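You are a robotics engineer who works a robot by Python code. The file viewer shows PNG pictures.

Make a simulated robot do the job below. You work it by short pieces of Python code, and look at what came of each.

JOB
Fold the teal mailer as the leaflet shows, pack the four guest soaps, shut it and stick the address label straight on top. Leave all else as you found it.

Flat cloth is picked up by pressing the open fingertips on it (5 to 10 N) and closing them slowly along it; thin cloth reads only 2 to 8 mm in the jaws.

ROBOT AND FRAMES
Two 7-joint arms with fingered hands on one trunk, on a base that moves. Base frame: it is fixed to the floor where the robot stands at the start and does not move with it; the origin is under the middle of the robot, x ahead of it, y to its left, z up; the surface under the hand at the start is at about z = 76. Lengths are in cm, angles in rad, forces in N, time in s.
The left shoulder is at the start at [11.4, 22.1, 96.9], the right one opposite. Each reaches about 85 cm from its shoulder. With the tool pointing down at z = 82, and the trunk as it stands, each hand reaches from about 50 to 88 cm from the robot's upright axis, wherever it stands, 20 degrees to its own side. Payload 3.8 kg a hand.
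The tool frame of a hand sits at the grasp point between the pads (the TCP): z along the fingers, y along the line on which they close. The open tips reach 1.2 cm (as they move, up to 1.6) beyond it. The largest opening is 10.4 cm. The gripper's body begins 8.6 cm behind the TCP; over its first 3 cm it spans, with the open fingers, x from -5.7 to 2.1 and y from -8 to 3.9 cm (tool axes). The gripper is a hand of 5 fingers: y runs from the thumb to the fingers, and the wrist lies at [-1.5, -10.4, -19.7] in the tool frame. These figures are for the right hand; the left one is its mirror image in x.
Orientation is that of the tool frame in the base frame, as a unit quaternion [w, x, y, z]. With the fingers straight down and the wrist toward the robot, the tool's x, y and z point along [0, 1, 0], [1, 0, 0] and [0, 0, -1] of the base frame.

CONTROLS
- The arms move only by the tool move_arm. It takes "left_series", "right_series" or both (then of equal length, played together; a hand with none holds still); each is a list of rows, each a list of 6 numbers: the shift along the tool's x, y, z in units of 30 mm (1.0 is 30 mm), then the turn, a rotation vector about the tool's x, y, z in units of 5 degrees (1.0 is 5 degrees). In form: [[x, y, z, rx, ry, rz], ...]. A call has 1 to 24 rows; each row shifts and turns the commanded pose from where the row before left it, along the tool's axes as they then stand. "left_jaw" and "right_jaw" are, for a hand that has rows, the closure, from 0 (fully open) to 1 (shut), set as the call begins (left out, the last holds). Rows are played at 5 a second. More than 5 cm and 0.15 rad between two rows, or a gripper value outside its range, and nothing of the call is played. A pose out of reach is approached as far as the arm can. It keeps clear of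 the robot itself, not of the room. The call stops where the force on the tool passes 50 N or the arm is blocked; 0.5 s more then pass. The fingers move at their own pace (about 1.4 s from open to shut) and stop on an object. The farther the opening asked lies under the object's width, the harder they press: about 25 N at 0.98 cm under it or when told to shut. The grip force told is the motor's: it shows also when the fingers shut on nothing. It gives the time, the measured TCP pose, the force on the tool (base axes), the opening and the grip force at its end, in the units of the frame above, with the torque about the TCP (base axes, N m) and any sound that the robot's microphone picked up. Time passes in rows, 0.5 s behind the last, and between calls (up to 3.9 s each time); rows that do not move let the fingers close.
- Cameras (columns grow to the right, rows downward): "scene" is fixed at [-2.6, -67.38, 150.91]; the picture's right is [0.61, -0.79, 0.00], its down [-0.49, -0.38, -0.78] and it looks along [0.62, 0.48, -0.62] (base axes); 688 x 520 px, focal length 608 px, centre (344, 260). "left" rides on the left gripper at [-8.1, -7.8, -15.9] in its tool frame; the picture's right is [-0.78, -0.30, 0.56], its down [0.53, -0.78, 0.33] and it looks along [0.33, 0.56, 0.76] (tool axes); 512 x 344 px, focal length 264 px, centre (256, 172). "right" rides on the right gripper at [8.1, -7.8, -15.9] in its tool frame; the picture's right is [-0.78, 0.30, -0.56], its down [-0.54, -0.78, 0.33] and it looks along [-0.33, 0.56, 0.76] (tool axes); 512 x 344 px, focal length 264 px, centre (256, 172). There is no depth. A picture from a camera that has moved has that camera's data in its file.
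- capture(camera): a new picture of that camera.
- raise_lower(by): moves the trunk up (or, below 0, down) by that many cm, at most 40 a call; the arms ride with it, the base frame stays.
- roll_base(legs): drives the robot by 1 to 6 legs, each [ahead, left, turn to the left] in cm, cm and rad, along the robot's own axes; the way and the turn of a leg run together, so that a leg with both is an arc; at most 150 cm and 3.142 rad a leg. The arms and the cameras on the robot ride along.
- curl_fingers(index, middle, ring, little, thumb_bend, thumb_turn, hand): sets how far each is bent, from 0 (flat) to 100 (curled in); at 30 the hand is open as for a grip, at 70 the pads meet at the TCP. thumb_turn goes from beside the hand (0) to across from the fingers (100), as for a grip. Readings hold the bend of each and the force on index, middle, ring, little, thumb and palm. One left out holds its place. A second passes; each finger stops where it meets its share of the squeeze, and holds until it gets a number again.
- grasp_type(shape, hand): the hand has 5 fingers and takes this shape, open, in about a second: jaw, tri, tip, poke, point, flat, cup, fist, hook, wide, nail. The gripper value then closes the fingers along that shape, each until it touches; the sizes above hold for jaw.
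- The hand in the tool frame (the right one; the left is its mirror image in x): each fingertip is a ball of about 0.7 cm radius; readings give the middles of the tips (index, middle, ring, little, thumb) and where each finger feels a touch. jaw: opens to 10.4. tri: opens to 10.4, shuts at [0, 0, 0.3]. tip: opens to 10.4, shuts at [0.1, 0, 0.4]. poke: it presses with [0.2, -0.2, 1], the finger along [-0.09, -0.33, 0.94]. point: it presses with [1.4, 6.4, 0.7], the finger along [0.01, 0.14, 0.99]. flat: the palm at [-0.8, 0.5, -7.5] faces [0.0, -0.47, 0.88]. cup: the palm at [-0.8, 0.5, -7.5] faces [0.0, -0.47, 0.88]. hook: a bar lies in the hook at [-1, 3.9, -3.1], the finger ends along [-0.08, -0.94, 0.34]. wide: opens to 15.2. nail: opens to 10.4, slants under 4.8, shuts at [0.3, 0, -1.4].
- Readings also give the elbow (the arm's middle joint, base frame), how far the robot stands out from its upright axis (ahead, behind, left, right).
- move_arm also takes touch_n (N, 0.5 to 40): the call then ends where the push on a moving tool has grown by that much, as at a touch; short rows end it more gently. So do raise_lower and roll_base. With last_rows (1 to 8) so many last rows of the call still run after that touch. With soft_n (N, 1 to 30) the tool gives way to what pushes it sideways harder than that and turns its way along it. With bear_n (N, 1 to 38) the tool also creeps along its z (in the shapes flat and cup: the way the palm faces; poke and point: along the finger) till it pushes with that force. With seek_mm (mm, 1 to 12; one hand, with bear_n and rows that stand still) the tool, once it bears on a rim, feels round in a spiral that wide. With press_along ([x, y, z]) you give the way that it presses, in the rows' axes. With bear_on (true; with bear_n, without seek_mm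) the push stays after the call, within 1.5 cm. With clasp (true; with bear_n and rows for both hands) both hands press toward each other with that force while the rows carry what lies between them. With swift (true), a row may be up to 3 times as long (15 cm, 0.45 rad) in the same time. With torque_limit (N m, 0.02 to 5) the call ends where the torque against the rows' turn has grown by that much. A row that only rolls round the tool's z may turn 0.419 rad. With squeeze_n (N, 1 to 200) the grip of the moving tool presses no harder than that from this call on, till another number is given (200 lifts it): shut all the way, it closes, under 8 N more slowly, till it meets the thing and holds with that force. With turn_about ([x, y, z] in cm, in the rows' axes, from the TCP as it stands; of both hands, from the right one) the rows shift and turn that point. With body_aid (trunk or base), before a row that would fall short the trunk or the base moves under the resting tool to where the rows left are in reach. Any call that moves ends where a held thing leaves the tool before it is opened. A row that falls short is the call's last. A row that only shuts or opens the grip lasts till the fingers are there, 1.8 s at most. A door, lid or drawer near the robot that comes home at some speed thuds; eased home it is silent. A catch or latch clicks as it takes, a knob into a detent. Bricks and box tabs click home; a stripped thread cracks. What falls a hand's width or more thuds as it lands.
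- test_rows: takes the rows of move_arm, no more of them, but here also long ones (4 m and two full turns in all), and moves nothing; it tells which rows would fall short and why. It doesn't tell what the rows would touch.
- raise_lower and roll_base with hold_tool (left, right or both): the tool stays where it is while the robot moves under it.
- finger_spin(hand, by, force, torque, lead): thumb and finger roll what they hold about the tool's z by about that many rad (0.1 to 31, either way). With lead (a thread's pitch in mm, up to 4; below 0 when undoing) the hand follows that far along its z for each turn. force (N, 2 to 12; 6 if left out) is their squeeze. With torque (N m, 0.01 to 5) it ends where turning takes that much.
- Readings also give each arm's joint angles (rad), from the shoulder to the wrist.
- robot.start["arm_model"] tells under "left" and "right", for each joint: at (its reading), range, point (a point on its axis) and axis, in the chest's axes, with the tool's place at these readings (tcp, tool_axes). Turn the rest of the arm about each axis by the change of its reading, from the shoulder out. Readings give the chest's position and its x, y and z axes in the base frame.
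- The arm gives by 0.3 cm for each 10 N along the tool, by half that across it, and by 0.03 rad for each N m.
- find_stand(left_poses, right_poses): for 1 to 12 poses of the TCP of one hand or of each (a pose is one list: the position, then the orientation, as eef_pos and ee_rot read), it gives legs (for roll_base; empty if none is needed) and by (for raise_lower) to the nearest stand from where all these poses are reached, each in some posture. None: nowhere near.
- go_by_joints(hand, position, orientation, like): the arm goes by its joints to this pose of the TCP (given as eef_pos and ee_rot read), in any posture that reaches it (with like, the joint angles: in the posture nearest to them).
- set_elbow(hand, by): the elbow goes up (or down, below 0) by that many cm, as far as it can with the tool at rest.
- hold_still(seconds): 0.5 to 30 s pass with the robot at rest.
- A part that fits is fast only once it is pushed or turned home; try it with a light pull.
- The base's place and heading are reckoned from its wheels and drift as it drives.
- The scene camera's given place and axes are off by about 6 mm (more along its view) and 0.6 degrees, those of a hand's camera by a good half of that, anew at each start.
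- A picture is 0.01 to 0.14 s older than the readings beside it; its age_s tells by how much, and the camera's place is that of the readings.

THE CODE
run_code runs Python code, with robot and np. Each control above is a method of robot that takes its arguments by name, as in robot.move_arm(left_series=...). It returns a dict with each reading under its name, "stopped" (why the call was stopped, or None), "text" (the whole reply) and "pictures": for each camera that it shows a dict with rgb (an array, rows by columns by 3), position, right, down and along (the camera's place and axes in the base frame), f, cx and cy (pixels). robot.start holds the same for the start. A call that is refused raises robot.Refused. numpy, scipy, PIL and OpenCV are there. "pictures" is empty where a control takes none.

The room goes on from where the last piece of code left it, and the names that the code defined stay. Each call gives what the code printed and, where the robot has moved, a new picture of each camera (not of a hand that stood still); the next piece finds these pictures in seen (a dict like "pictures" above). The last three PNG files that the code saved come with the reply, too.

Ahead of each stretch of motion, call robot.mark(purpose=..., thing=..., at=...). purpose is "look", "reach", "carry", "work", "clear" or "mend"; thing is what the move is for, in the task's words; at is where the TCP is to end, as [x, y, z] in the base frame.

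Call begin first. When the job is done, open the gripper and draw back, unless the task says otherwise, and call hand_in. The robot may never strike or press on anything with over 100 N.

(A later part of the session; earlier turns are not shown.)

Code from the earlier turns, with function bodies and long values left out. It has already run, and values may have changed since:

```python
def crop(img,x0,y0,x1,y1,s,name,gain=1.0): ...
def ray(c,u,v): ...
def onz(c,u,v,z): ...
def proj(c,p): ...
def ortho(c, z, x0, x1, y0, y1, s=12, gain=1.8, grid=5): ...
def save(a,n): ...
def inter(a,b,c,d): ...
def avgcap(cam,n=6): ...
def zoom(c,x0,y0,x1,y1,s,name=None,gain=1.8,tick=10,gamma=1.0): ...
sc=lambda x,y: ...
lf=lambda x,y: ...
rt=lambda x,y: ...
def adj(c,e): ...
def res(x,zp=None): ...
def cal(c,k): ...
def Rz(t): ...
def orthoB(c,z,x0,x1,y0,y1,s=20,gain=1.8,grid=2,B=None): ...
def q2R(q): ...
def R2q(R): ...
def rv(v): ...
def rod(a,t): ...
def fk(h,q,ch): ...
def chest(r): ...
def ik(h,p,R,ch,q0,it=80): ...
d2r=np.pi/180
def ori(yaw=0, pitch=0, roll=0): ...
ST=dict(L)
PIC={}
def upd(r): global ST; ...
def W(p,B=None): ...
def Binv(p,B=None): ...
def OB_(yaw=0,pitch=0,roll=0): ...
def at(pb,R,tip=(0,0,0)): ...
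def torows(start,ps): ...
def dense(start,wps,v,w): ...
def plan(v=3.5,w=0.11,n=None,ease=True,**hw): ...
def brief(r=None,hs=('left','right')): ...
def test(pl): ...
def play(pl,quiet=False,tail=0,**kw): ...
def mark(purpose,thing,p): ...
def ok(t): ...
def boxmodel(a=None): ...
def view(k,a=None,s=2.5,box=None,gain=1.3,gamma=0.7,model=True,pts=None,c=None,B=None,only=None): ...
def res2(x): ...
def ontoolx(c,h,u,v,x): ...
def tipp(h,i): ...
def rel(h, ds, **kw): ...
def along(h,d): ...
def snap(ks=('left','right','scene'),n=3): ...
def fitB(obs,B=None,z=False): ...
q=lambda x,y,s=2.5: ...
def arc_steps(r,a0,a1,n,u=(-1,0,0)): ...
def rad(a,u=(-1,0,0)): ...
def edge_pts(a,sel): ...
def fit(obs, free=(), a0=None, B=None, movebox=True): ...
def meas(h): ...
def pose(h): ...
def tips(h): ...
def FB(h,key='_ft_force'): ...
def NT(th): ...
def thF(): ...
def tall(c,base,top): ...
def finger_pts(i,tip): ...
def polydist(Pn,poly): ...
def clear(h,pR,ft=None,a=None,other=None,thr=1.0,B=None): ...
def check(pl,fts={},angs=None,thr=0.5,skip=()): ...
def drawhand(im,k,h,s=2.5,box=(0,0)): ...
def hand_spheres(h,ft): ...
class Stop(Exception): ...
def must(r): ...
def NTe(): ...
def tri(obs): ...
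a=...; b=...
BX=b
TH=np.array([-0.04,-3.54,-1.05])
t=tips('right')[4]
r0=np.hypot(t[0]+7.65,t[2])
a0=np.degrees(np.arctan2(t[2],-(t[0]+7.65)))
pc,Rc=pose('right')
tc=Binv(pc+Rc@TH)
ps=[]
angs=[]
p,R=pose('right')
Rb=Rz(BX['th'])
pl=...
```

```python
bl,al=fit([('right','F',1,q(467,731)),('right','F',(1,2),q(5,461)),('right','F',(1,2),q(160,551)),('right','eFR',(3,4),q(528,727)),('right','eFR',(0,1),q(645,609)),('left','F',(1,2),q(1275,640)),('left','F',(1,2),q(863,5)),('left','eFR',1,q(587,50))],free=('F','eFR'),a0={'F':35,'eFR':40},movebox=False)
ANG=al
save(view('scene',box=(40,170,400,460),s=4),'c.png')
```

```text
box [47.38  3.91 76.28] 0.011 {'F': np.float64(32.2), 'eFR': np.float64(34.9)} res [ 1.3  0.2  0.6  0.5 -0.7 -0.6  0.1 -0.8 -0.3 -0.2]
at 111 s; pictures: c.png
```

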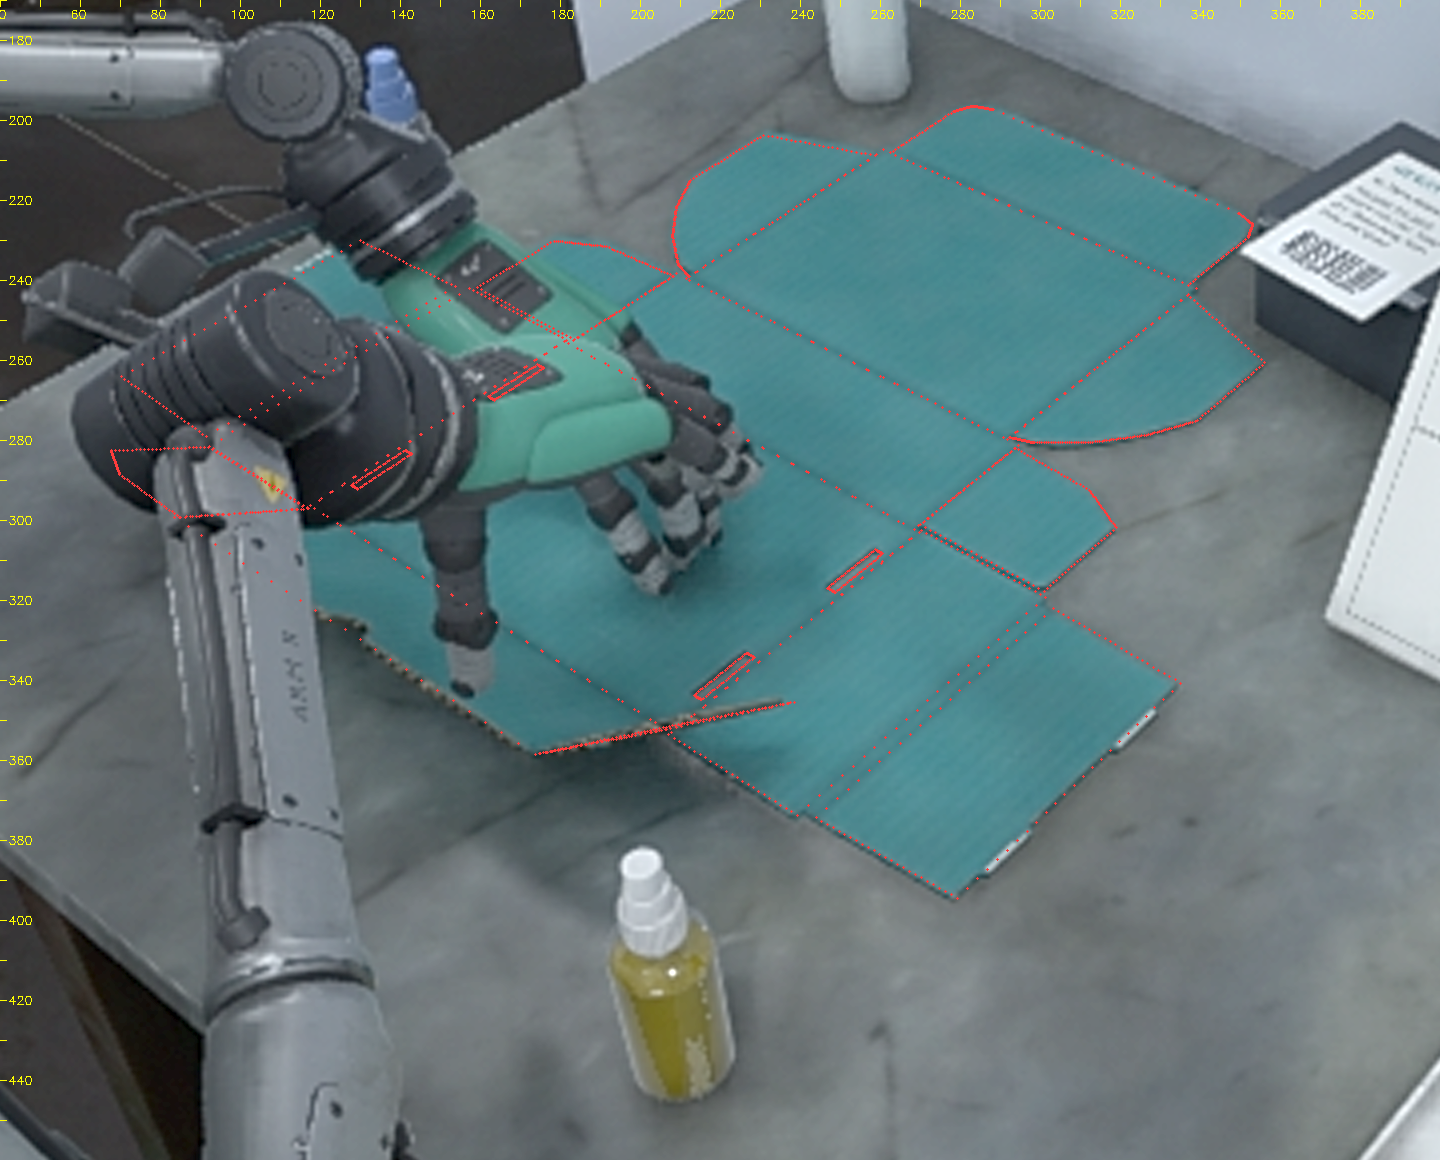

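```python
def jawtips(h,c):
    o=np.array([[0.57,5.85,0.4],[-1.14,5.9,0.4],[-2.84,5.98,-0.06],[-4.32,5.66,-1.87],[0.05,-5.91,0.19]]); s_=np.array([[0.6,0.7,0.4],[-1.1,0.7,0.4],[-2.7,0.8,0],[-4.2,1,-1.2],[0,-0.8,0.3]])
    f=o+(s_-o)*c
    if h=='left': f[:,0]*=-1
    return f
def onwall(th,r,n,Y,X0=-7.65,sg=-1):
    # point at radius r along a wall at angle th, n to its outer side
    t=th*d2r; return np.array([X0+sg*(r*np.cos(t)+n*np.sin(t)),Y,r*np.sin(t)-n*np.cos(t)])
fR=jawtips('right',0.45); THj=fR[4]; YP=-10.9
RLh=OB_(-90,1.2); p,R=meas('left')
pl=plan(v=2.0,w=0.08,right=[at([-16.6,YP,6.0],OB_(3,18),THj),at([-16.0,YP,2.3],OB_(0,22),THj)],left=[(p+[0,0,2.3],R),at([2.6,3,2.6],RLh),at([2.8,3,1.6],RLh)])
check(pl,{'right':fR},thr=1.0,skip=('table',)); t=test(pl)
if ok(t):
    mark('reach','front wall of the mailer',pl['right'][-1][0])
    r=must(play(pl,left_jaw=0.24,right_jaw=0.45))
    print(ST['right_fingertips'],tips('right'),tips('left'))
    dz=0.7-tips('left')[1][2]
    r=rel('left',[[0,0,dz/2],[0,0,dz/2],[0,0,-0.4],[0,0,-0.3],[0,0,0]],bear_n=24,bear_on=True)
```

```text
check right {'f3t-eFR': (0.7, 5), 'f2t-eFR': (0.9, 5)}
check left {}
test 6 rows: every row is in reach
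left fingertips at the last pose, as now bent (base frame): [[49.3, 1.2, 77.1], [51.0, 1.2, 77.2], [52.7, 0.9, 77.5], [54.2, 1.1, 79.5], [50.2, 13.6, 77.2]]
right fingertips at the last pose, as now bent (base frame): [[40.2, -6.5, 82.1], [40.3, -8.2, 82.0], [40.2, -9.9, 82.4], [39.1, -11.4, 83.8], [29.2, -7.2, 77.8]]
t 112.9 stopped: None
  right B [-12.8  -10.99   4.  ] F [-0.7, -0.2, 0.6] T [0.02, -0.01, -0.01] gap 5.73 ff [0.1, 0.0, 0.0, 0.0, 0.0, 0.0] q [-0.14, 0.58, -0.89, 2.12, -0.77, -1.06, 1.27]
  left B [2.54 3.25 0.95] F [0.1, 0.6, -0.1] T [0.02, -0.04, 0.02] gap 11.45 ff [0.1, 0.1, 0.1, 0.0, 0.1, 0.0] q [0.82, 0.42, -1.0, 1.08, 1.5, -1.11, -1.26]
   ["left joints allow a turn about the tool's z of: [0.698, -3.491]", "right joints allow a turn about the tool's z of: [1.047, -5.411]"]
[[0.53, 3.59, 0.38], [-1.12, 3.71, 0.47], [-2.8, 3.72, -0.01], [-4.22, 3.86, -1.24], [-0.06, -3.75, 0.29]] [[ -9.33 -10.47   4.99]
 [ -9.19 -12.12   4.94]
 [ -9.36 -13.8    5.38]
 [ -9.69 -15.23   6.56]
 [-16.17 -11.03   2.33]] [[ 1.98 -3.07  1.  ]
 [ 3.59 -3.32  0.9 ]
 [ 5.35 -3.28  1.28]
 [ 6.86 -3.04  3.28]
 [ 2.58  9.73  1.01]]
t 114.4 stopped: None
  left B [ 2.67  3.12 -0.36] F [-3.2, 4.2, 27.4] T [-0.04, -0.09, -0.03] gap 11.65 ff [0.0, 14.8, 0.2, 0.0, 12.7, 0.0] q [0.81, 0.41, -0.98, 1.06, 1.51, -1.09, -1.3]
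   ['left_still pressing with: 24', 'left_touch: [-, [0.96, 6.66, 0.76], -, -, [-0.18, -7.27, 0.32]]', "left joints allow a turn about the tool's z of: [0.524, -3.316]"]
at 114 s; pictures: scene, right, left
```

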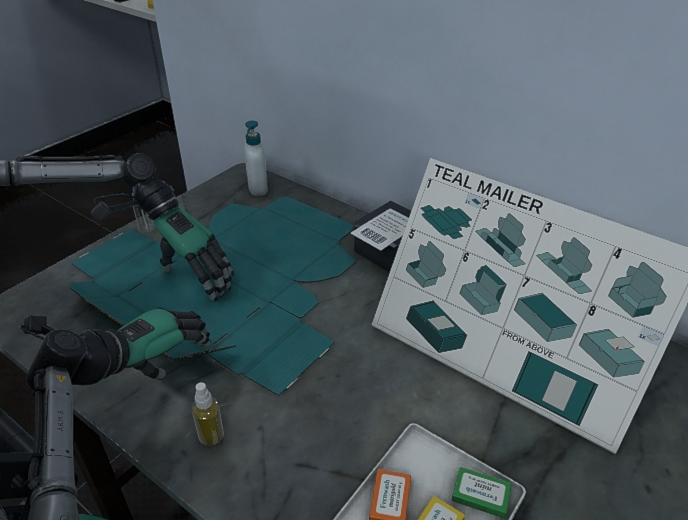

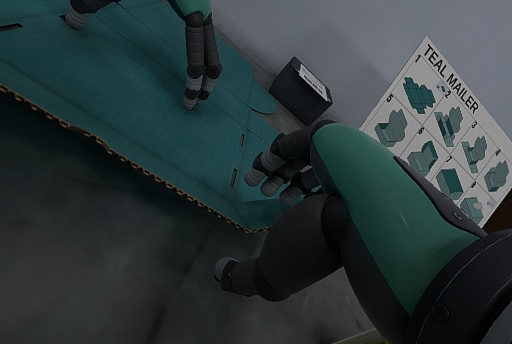

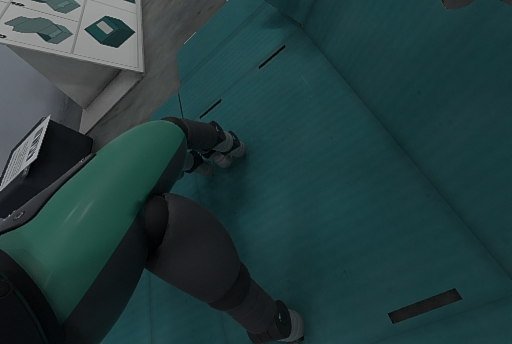

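```python
THj=tipp('right',4)
def edgeball(th,pit):
    e=onwall(th,7.35,0.05,YP); a_=(pit+5)*d2r
    return e-0.95*np.array([np.cos(a_),0,np.sin(a_)])+2.0*np.array([np.sin(a_),0,-np.cos(a_)])
wp=[at([-14.8,YP,1.75],OB_(0,22),THj)]+[at(edgeball(th,pt),OB_(0,pt),THj) for th,pt in[(33,22),(45,19),(58,14),(70,9),(82,5)]]
pl=plan(v=1.2,w=0.08,right=wp)
mark('work','fold up the front wall of the mailer',W([-4.5,YP,4]))
r=must(play(pl)); print(tips('right')[4])
tc=Binv(pose('right')[0]); print(tc)
ps=[at([x,YP,z],OB_(0,pt)) for x,z,pt in[(tc[0]-0.9,tc[2]-0.1,4),(-7.2,5.45,3),(-7.7,5.35,2),(-7.75,5.3,1),(-7.75,5.3,1),(-7.75,5.3,1)]]
r=must(play({'right':ps},right_jaw=1.0,squeeze_n=14))
print(tips('right'))
snap()
save(view('right',{'F':90,'eFR':0}),'a.png');save(view('left',{'F':90,'eFR':0}),'b.png')
```

```text
t 116.5 stopped: None
  right B [ -5.52 -10.8    5.8 ] F [-3.1, -1.2, -0.8] T [0.03, -0.03, 0.07] gap 5.95 ff [0.0, 0.0, 0.1, 0.0, 4.1, 0.0] q [0.18, 0.45, -0.77, 2.0, -0.14, -1.28, 0.89]
   ['left_still pressing with: 24', 'left_touch: [[-0.57, 6.09, 0.57], [1.02, 6.84, 0.7], -, -, [-0.19, -7.08, 0.42]]', 'right_touch: [-, -, -, -, [-0.06, -3.44, -0.21]]', "right joints allow a turn about the tool's z of: [1.396, -4.189]"]
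[ -9.42 -10.89   5.11]
[ -5.52 -10.8    5.8 ]
t 118.3 stopped: None
  right B [ -7.79 -10.93   5.34] F [-1.6, 0.0, -0.7] T [0.02, -0.07, 0.01] gap 3.34 ff [0.1, 0.0, 0.1, 0.0, 1.8, 0.0] q [0.15, 0.45, -0.77, 2.04, -0.11, -1.33, 0.88]
   ['left_mean force: [-1.77, 2.46, 24.39]', 'left_still pressing with: 24', 'left_touch: [[-0.58, 6.08, 0.7], [0.98, 6.84, 0.67], -, -, [-0.18, -7.3, 0.43]]', 'right_mean force: [-1.54, -0.18, -1.41]', 'right_touch: [-, -, -, -, [-0.03, -3.77, -0.76]]', "right joints allow a turn about the tool's z of: [1.396, -4.189]"]
[[ -6.56 -10.39   4.94]
 [ -6.49 -12.05   4.88]
 [ -6.49 -13.74   5.4 ]
 [ -6.64 -15.3    6.53]
 [-11.86 -10.81   4.92]]
at 119 s; pictures: scene, right, a.png, b.png
```

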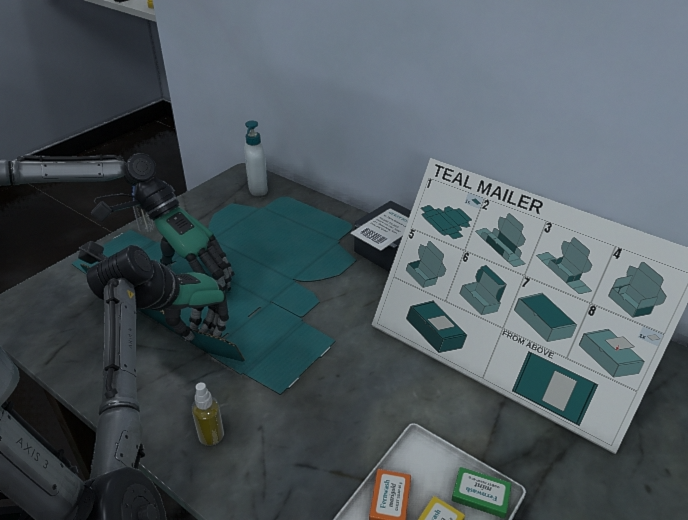

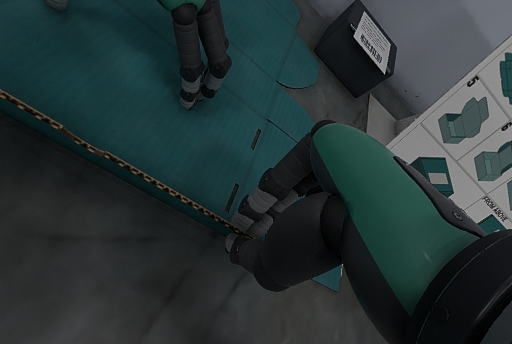

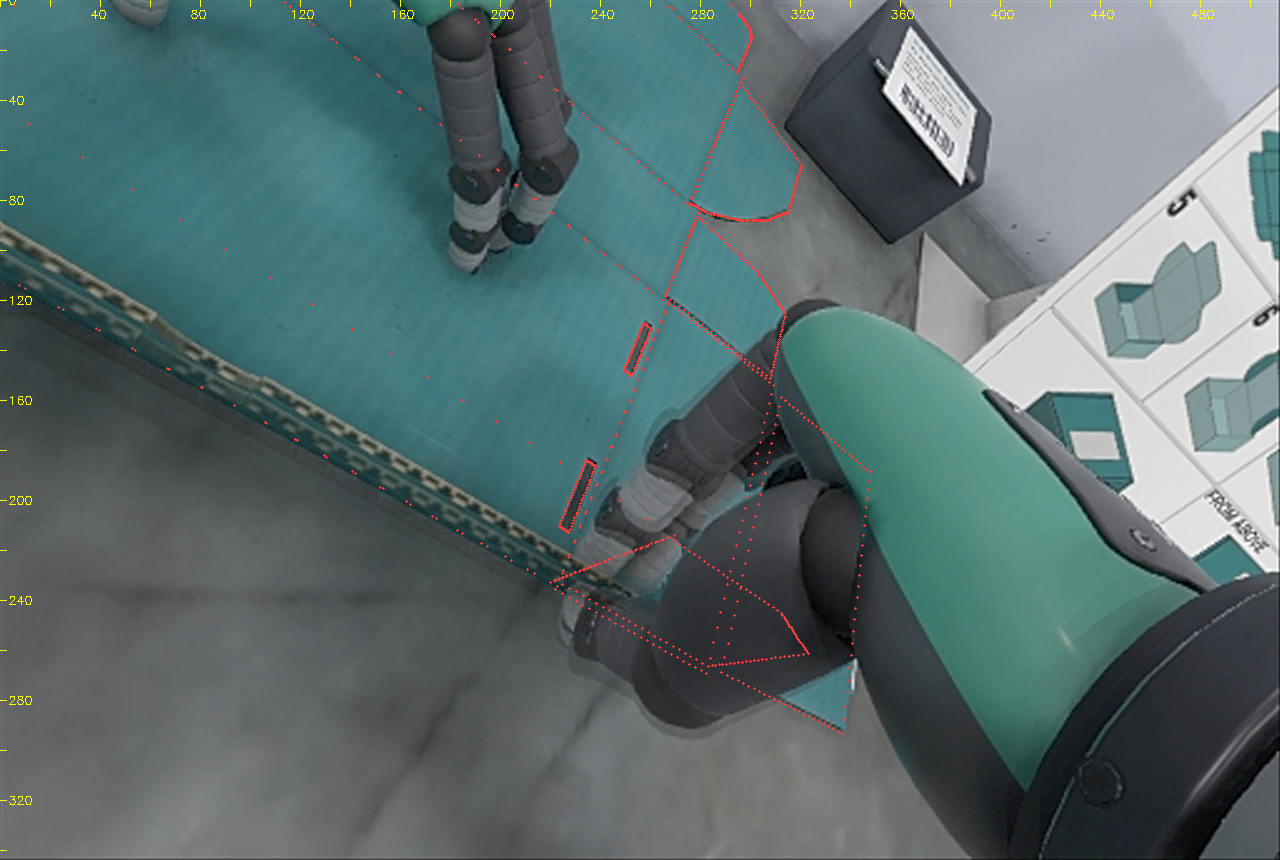

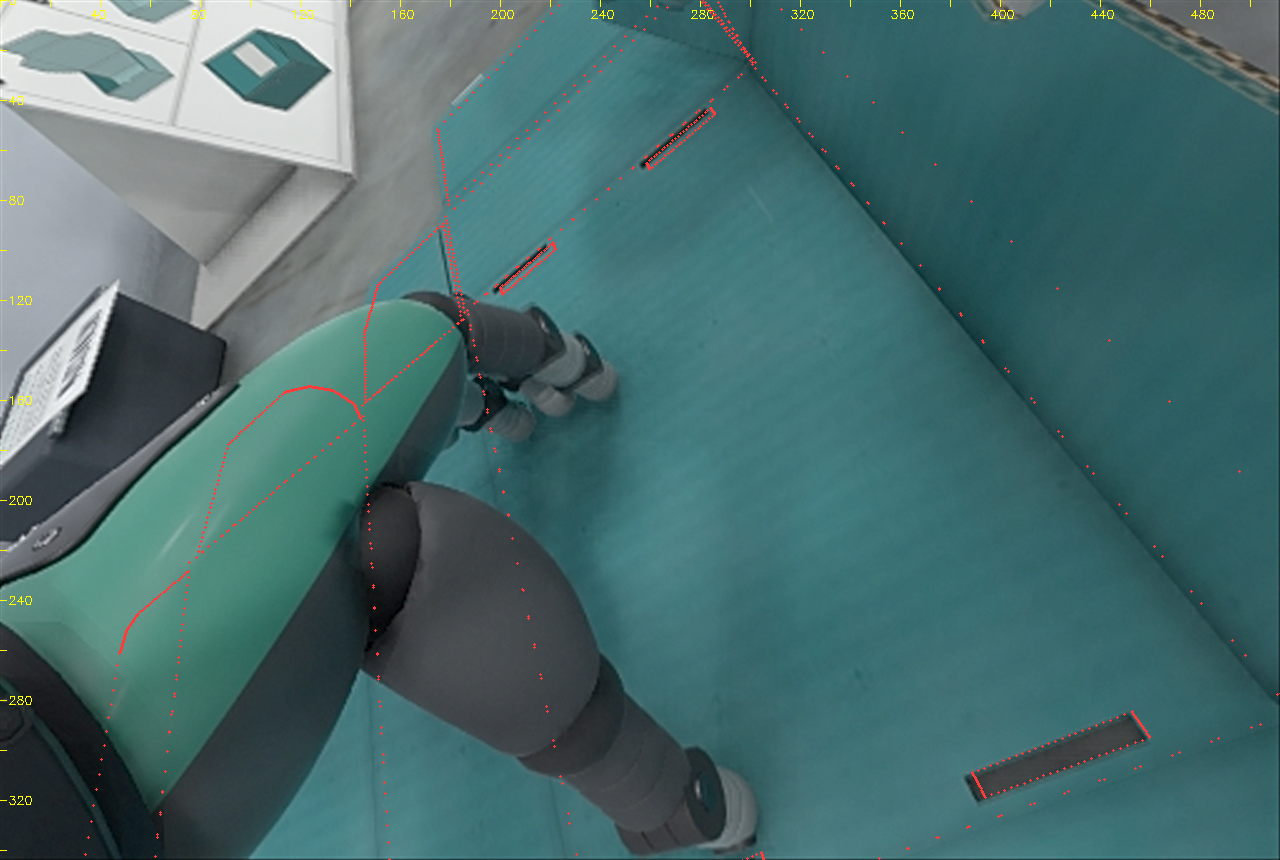

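```python
r=upd(robot.hold_still(seconds=0.5)); brief(r,('right',)); print(ST['right_fingertips'],tips('right'),ST['right_gripper_force'])
snap()
save(view('right',{'F':66,'eFR':0}),'a.png');save(view('scene',{'F':66,'eFR':0},box=(120,240,320,420),s=6),'b.png')
```

```text
t 120.0 stopped: None
  right B [ -7.62 -10.88   5.37] F [-4.2, 0.1, 2.2] T [0.0, -0.03, 0.01] gap 0.17 ff [4.9, 1.9, 0.6, 0.0, 10.4, 0.1] q [0.15, 0.45, -0.77, 2.04, -0.11, -1.33, 0.88]
   ['left_mean force: [-1.14, 3.84, 24.41]', 'left_still pressing with: 24', 'left_touch: [[-0.6, 6.1, 0.65], [0.95, 6.8, 0.6], -, -, [-0.11, -7.12, 0.42]]', 'right_mean force: [-3.85, -0.66, 1.52]', 'right_touch: [[0.42, -1.12, 0.23], [-1.29, -0.92, 0.47], [-2.81, -0.63, 0.16], -, [0.07, -1.5, -0.09]]']
[[0.4, -0.62, 0.14], [-1.1, -0.46, 0.2], [-2.87, -0.12, 0.02], [-4.18, 0.22, -1.23], [-0.05, -1.77, 0.29]] [[ -8.3  -10.47   5.29]
 [ -8.14 -11.97   5.23]
 [ -7.81 -13.74   5.42]
 [ -7.5  -15.05   6.68]
 [ -9.44 -10.92   5.11]] 13.9
at 120 s; pictures: scene, a.png, b.png
```

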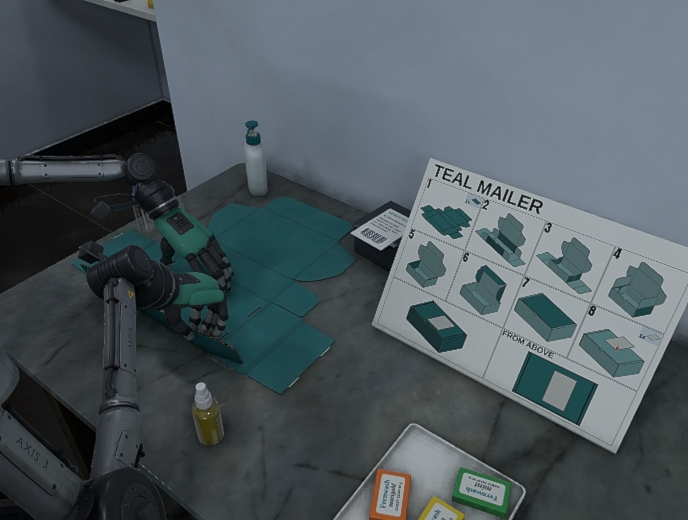

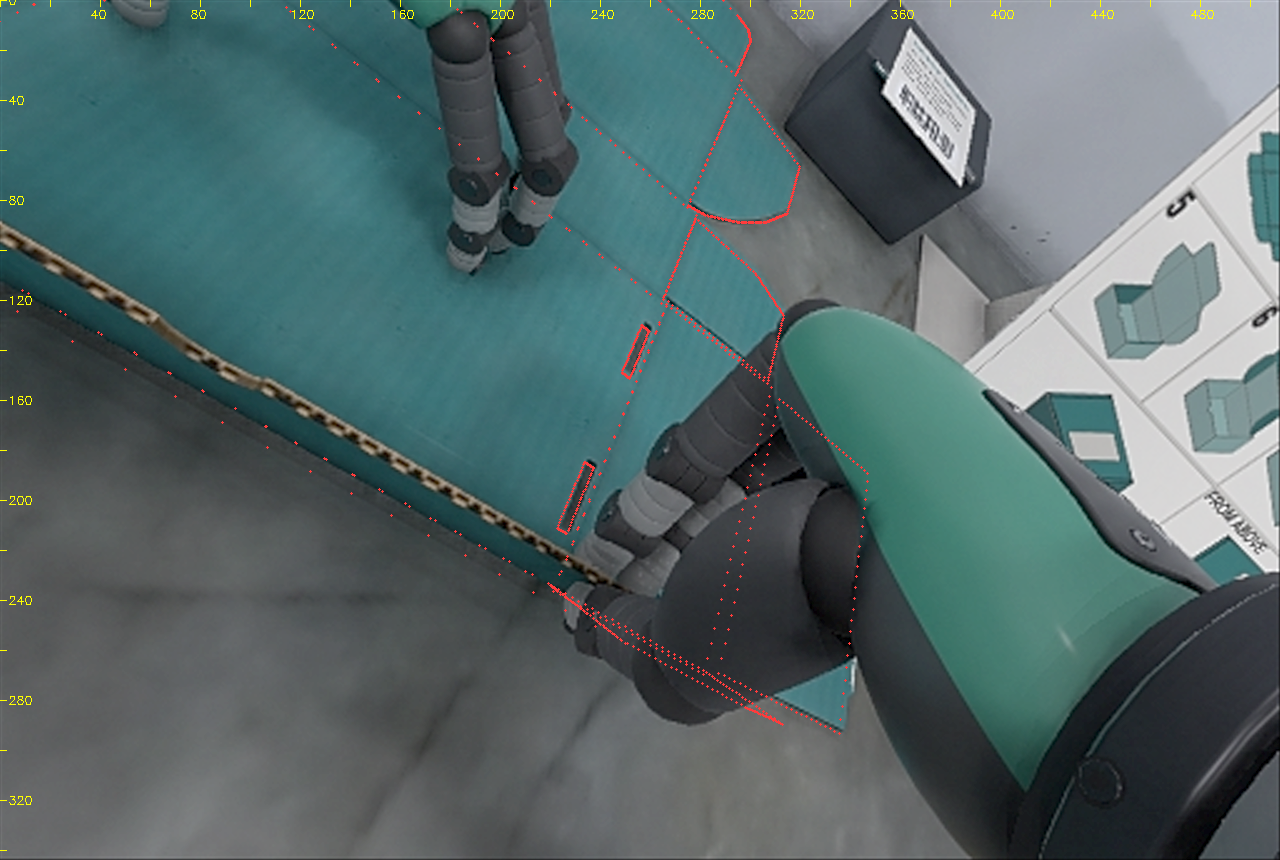

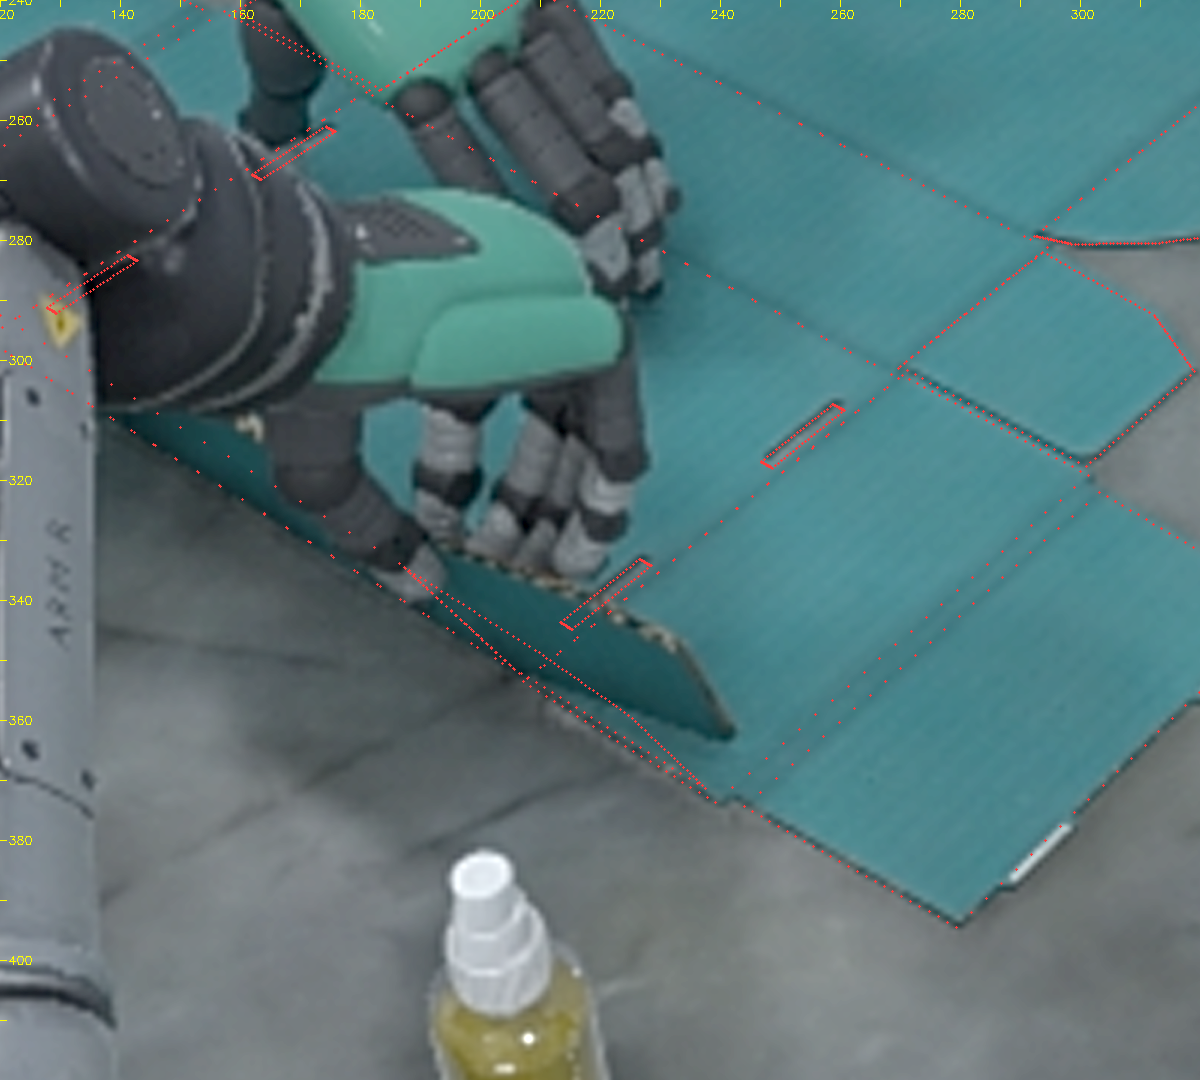

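```python
PP=np.array([0,-1.2,0.25]); p,R=meas('right'); pp=Binv(p+R@PP); r0=np.hypot(pp[0]+7.65,pp[2]); a0=np.degrees(np.arctan2(pp[2],-(pp[0]+7.65))); print(pp,r0,a0)
def Rw(yaw,pit): return Rz(BX['th'])@rv([0,-pit*d2r,0])@ori(yaw,0)
wp=[at(onwall(th,r0,0,pp[1]),Rw(y_,pt),PP) for th,y_,pt in[(a0+4,-5,0),(88,-11,-2),(100,-12,-7),(112,-12,-13),(123,-12,-18),(133,-12,-22)]]
pl=plan(v=0.8,w=0.06,right=wp)
check(pl,angs={},thr=1.0); t=test(pl)
if ok(t):
    r=must(play(pl,squeeze_n=22,tail=2)); print(ST['right_fingertips'],tips('right'))
    snap()
    save(view('left',{'F':133,'eFR':0}),'a.png');save(view('scene',{'F':133,'eFR':0},box=(120,240,320,420),s=6),'b.png')
```

```text
[ -8.87 -10.87   5.16] 5.305895240079471 76.6683911846625
check right {}
test 11 rows: every row is in reach
right fingertips at the last pose, as now bent (base frame): [[44.2, -6.7, 79.9], [44.1, -8.2, 79.8], [44.1, -9.9, 80.0], [44.6, -11.4, 81.1], [43.0, -6.8, 80.2]]
t 123.1 stopped: None
  right B [ -2.84 -11.09   3.71] F [-1.5, -0.1, 5.2] T [0.07, 0.22, 0.04] gap 0.02 ff [11.6, 5.8, 0.3, 0.1, 22.3, 0.0] q [0.48, 0.22, -0.7, 1.57, 0.18, -1.65, 0.83]
   ['left_mean force: [-0.87, 2.76, 23.88]', 'left_still pressing with: 24', 'left_touch: [[-0.5, 6.07, 0.78], [1.01, 6.81, 0.7], -, -, [-0.24, -7.28, 0.42]]', 'right_mean force: [-1.79, -0.28, 5.58]', 'right_touch: [[0.39, -0.83, -0.27], [-0.89, -0.75, 0.05], -, -, [0.01, -1.28, 0.21]]', "right joints allow a turn about the tool's z of: [0.873, -2.094]"]
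[[0.47, -0.51, 0.1], [-1.05, -0.32, 0.31], [-2.74, -0.3, -0.08], [-4.18, 0.22, -1.23], [0.04, -1.47, 0.08]] [[ -3.25 -10.53   3.91]
 [ -3.44 -12.05   3.76]
 [ -3.59 -13.71   4.25]
 [ -2.96 -15.22   5.24]
 [ -4.2  -10.75   4.32]]
at 123 s; pictures: scene, right, a.png, b.png
```

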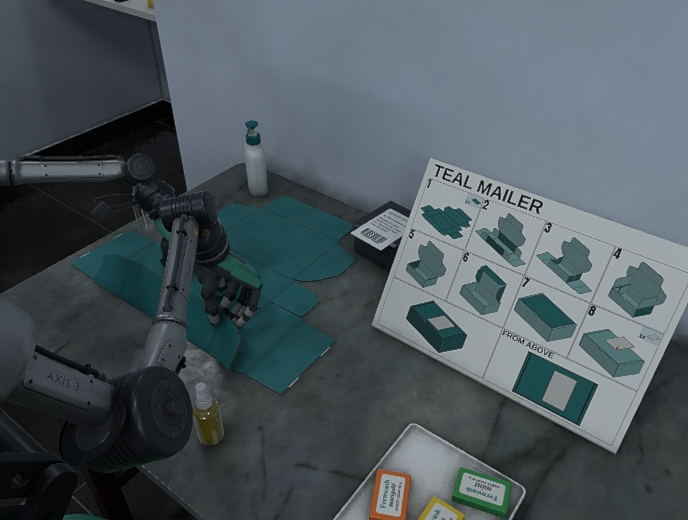

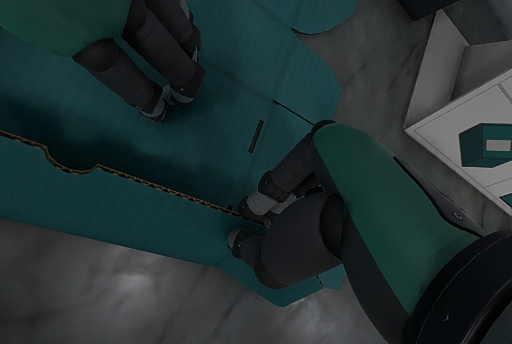

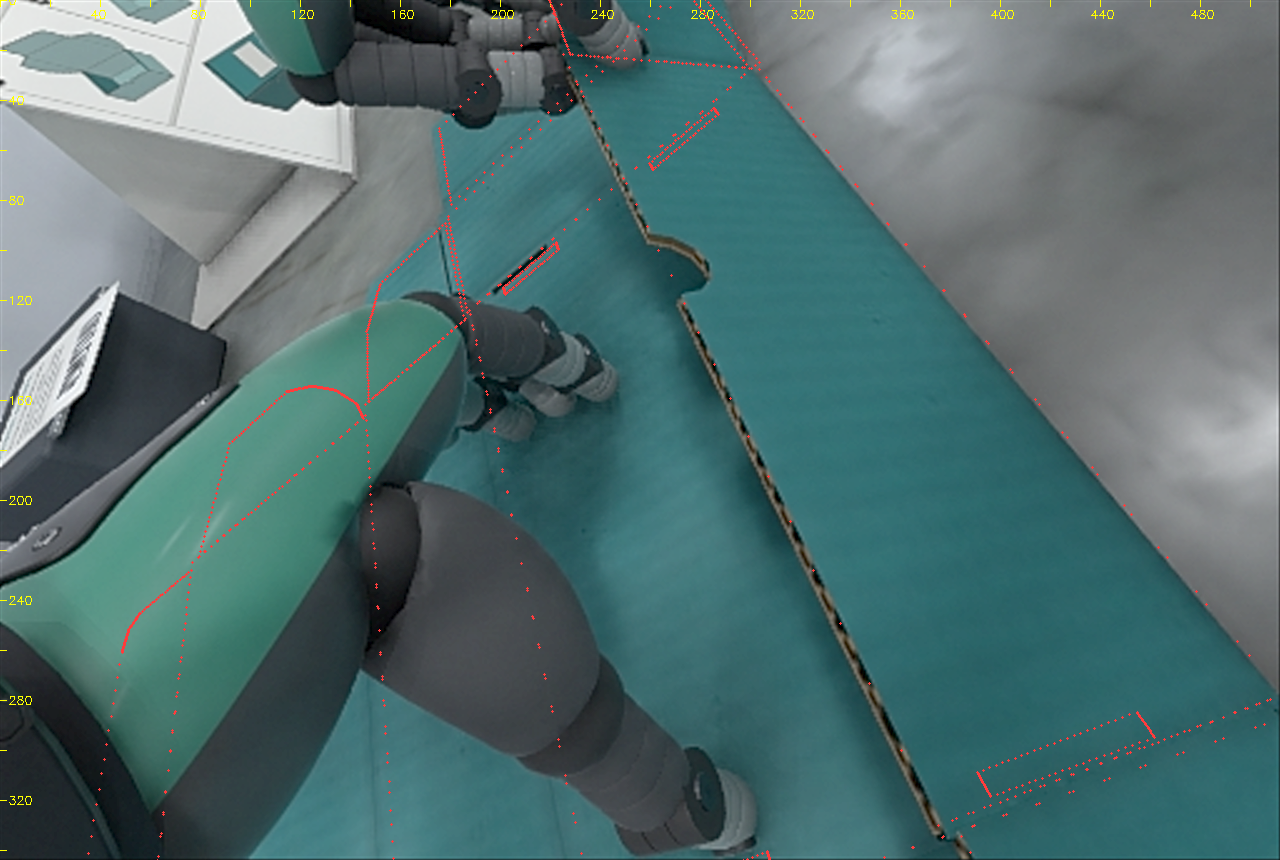

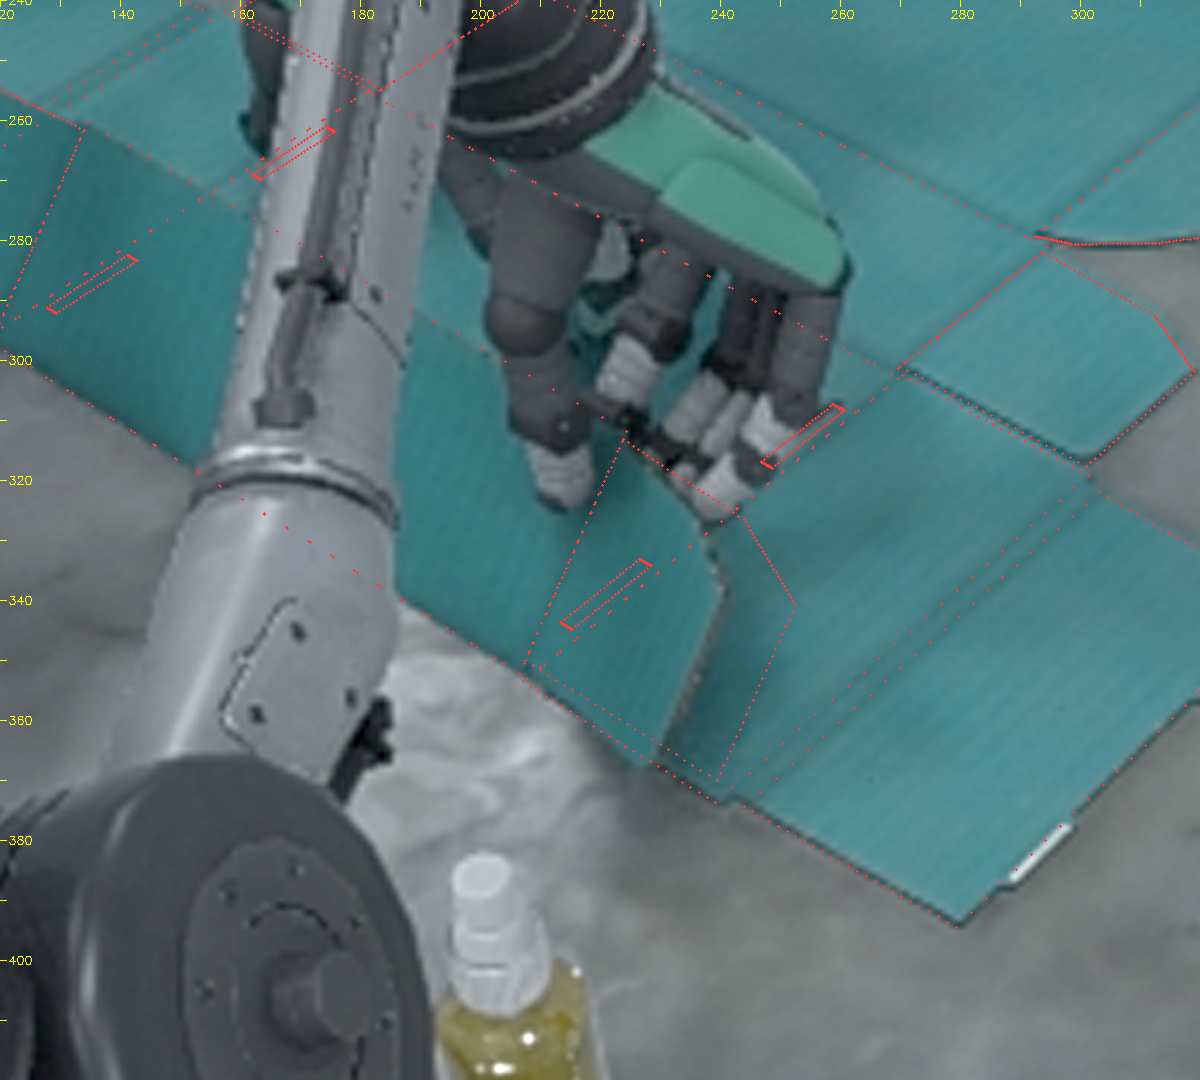

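```python
Yt=-10.6
ps=[at(onwall(th,5.55,0.72,Yt),Rw(y_,pt),[0,ty,0.25]) for th,y_,pt,ty in[(134,-12,-19,-2.7),(136,-10,-16,-3.5),(139,-8,-13,-3.95),(143,-7,-11,-3.95),(147,-6,-10,-3.95),(151,-6,-9,-3.95),(151,-6,-9,-3.95)]]
check({'right':ps},{'right':jawtips('right',0.4)},angs={},thr=1.0)
r=must(play({'right':ps},right_jaw=0.4)); print(ST['right_fingertips'],tips('right'))
snap(('left','right'),1)
save(view('left',{'F':150,'eFR':0}),'a.png')
cL150=PIC['left']
```

```text
check right {}
t 125.0 stopped: None
  right B [  0.78 -11.08   2.85] F [-1.9, -0.5, 4.3] T [-0.01, 0.23, 0.07] gap 7.19 ff [0.0, 0.1, 0.1, 0.0, 5.2, 0.1] q [0.45, 0.27, -0.73, 1.59, 0.1, -1.39, 0.81]
   ['left_still pressing with: 24', 'left_touch: [[-0.64, 6.19, 0.72], [0.96, 6.75, 0.57], -, -, [-0.06, -7.09, 0.35]]', 'right_touch: [-, -, -, -, [0.2, -4.77, 0.56]]', "right joints allow a turn about the tool's z of: [1.745, -2.094]"]
[[0.64, 3.83, 0.43], [-1.06, 3.8, 0.43], [-2.78, 3.86, -0.01], [-4.18, 4.07, -1.22], [0.12, -5.25, 0.25]] [[  4.51 -10.88   1.9 ]
 [  4.29 -12.57   1.93]
 [  4.24 -14.28   2.39]
 [  4.49 -15.7    3.57]
 [ -4.41 -10.38   3.59]]
at 126 s; pictures: scene, right, a.png
```

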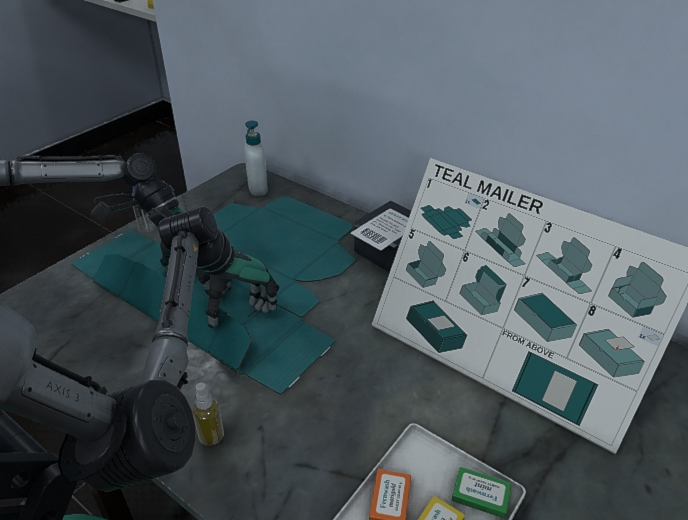

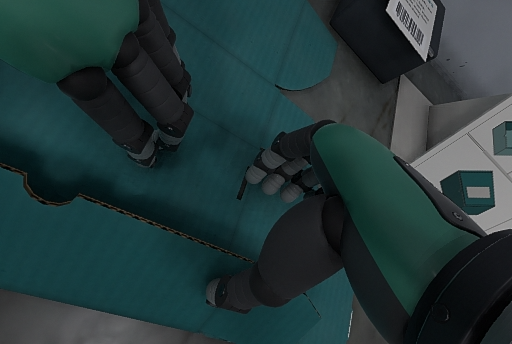

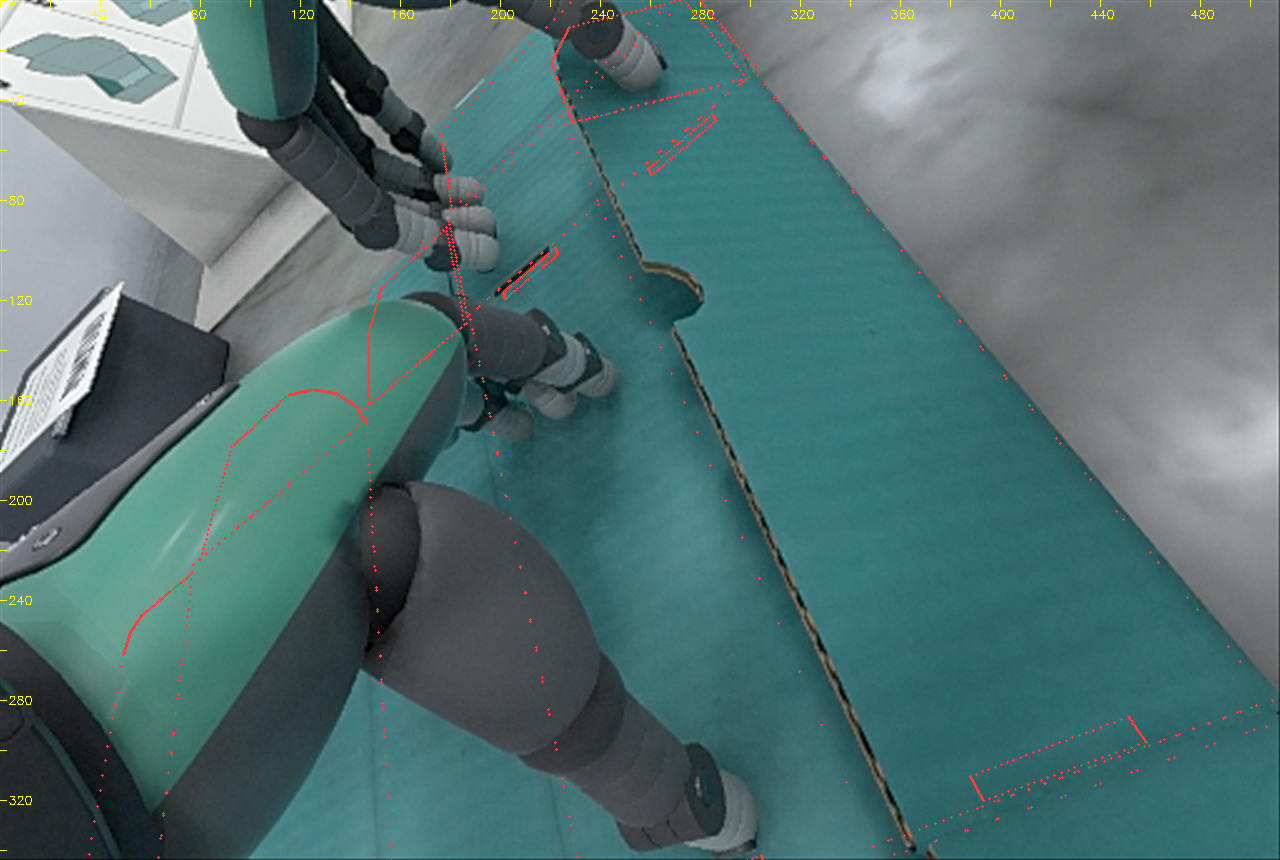

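```python
bl,al=fit([('left','F',(1,2),q(912,848)),('left','F',(1,2),q(675,330)),('left','F',(1,2),q(580,125))],free=('F',),a0={'F':141},movebox=False)
THj=tipp('right',4); p,R=pose('right'); t=Binv(p+R@THj); r1=np.hypot(t[0]+7.65,t[2]); a1=np.degrees(np.arctan2(t[2],-(t[0]+7.65))); print(t,r1,a1)
ps=[(W(onwall(a1+d_,r1,0,t[1]))-R@THj,R) for d_ in (4,8.5,8.5)]
r=must(play({'right':ps})); snap(('left',),1); cL150=PIC['left']; save(view('left',{'F':149}),'a.png')
p,R=pose('right')
pl=plan(v=1.3,w=0.08,right=[at(onwall(th,rr,0,t[1]),Rw(y_,pt),THj) for th,rr,y_,pt in[(125,r1+0.1,-5,-6),(105,r1+0.2,-3,-3),(85,r1+0.4,0,0),(62,r1+1.2,0,0)]])
mark('clear','front wall of the mailer',pl['right'][-1][0])
r=must(play(pl,right_jaw=0.3)); print(tips('right'))
snap()
save(view('right',{'F':86,'eFR':0}),'b.png');save(view('scene',{'F':86,'eFR':0},box=(60,220,320,420),s=5),'c.png')
```

```text
box [47.38  3.91 76.28] 0.011 {'F': np.float64(137.7)} res [-0.3  0.   0.6]
[ -4.4  -10.36   3.43] 4.7291934695226585 133.4482595150184
t 128.8 stopped: None
  right B [  1.01 -11.08   2.49] F [-8.2, 0.4, 10.7] T [0.04, 0.53, 0.01] gap 7.25 ff [0.0, 0.0, 0.0, 0.1, 13.9, 0.0] q [0.46, 0.26, -0.73, 1.57, 0.11, -1.38, 0.8]
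   ['left_still pressing with: 24', 'left_touch: [-, [0.89, 6.8, 0.8], -, -, [-0.16, -7.09, 0.38]]', 'right_touch: [-, -, -, -, [0.0, -4.71, 0.53]]', "right joints allow a turn about the tool's z of: [1.571, -2.094]"]
t 131.8 stopped: None
  right B [ -4.97 -10.39   5.27] F [0.2, 0.0, 0.5] T [-0.04, -0.02, 0.0] gap 7.33 ff [0.0, 0.0, 0.0, 0.0, 0.0, 0.1] q [0.27, 0.43, -0.79, 1.94, -0.03, -1.34, 0.87]
   ['left_still pressing with: 24', 'left_touch: [[-0.63, 6.16, 0.72], [1.0, 6.72, 0.69], -, -, [-0.05, -7.13, 0.41]]', "right joints allow a turn about the tool's z of: [1.396, -4.014]"]
[[ -0.68  -9.88   4.84]
 [ -0.72 -11.53   4.87]
 [ -0.52 -13.19   5.19]
 [ -0.43 -14.62   6.56]
 [ -9.46 -10.44   4.96]]
at 132 s; pictures: scene, right, a.png, b.png, c.png
```

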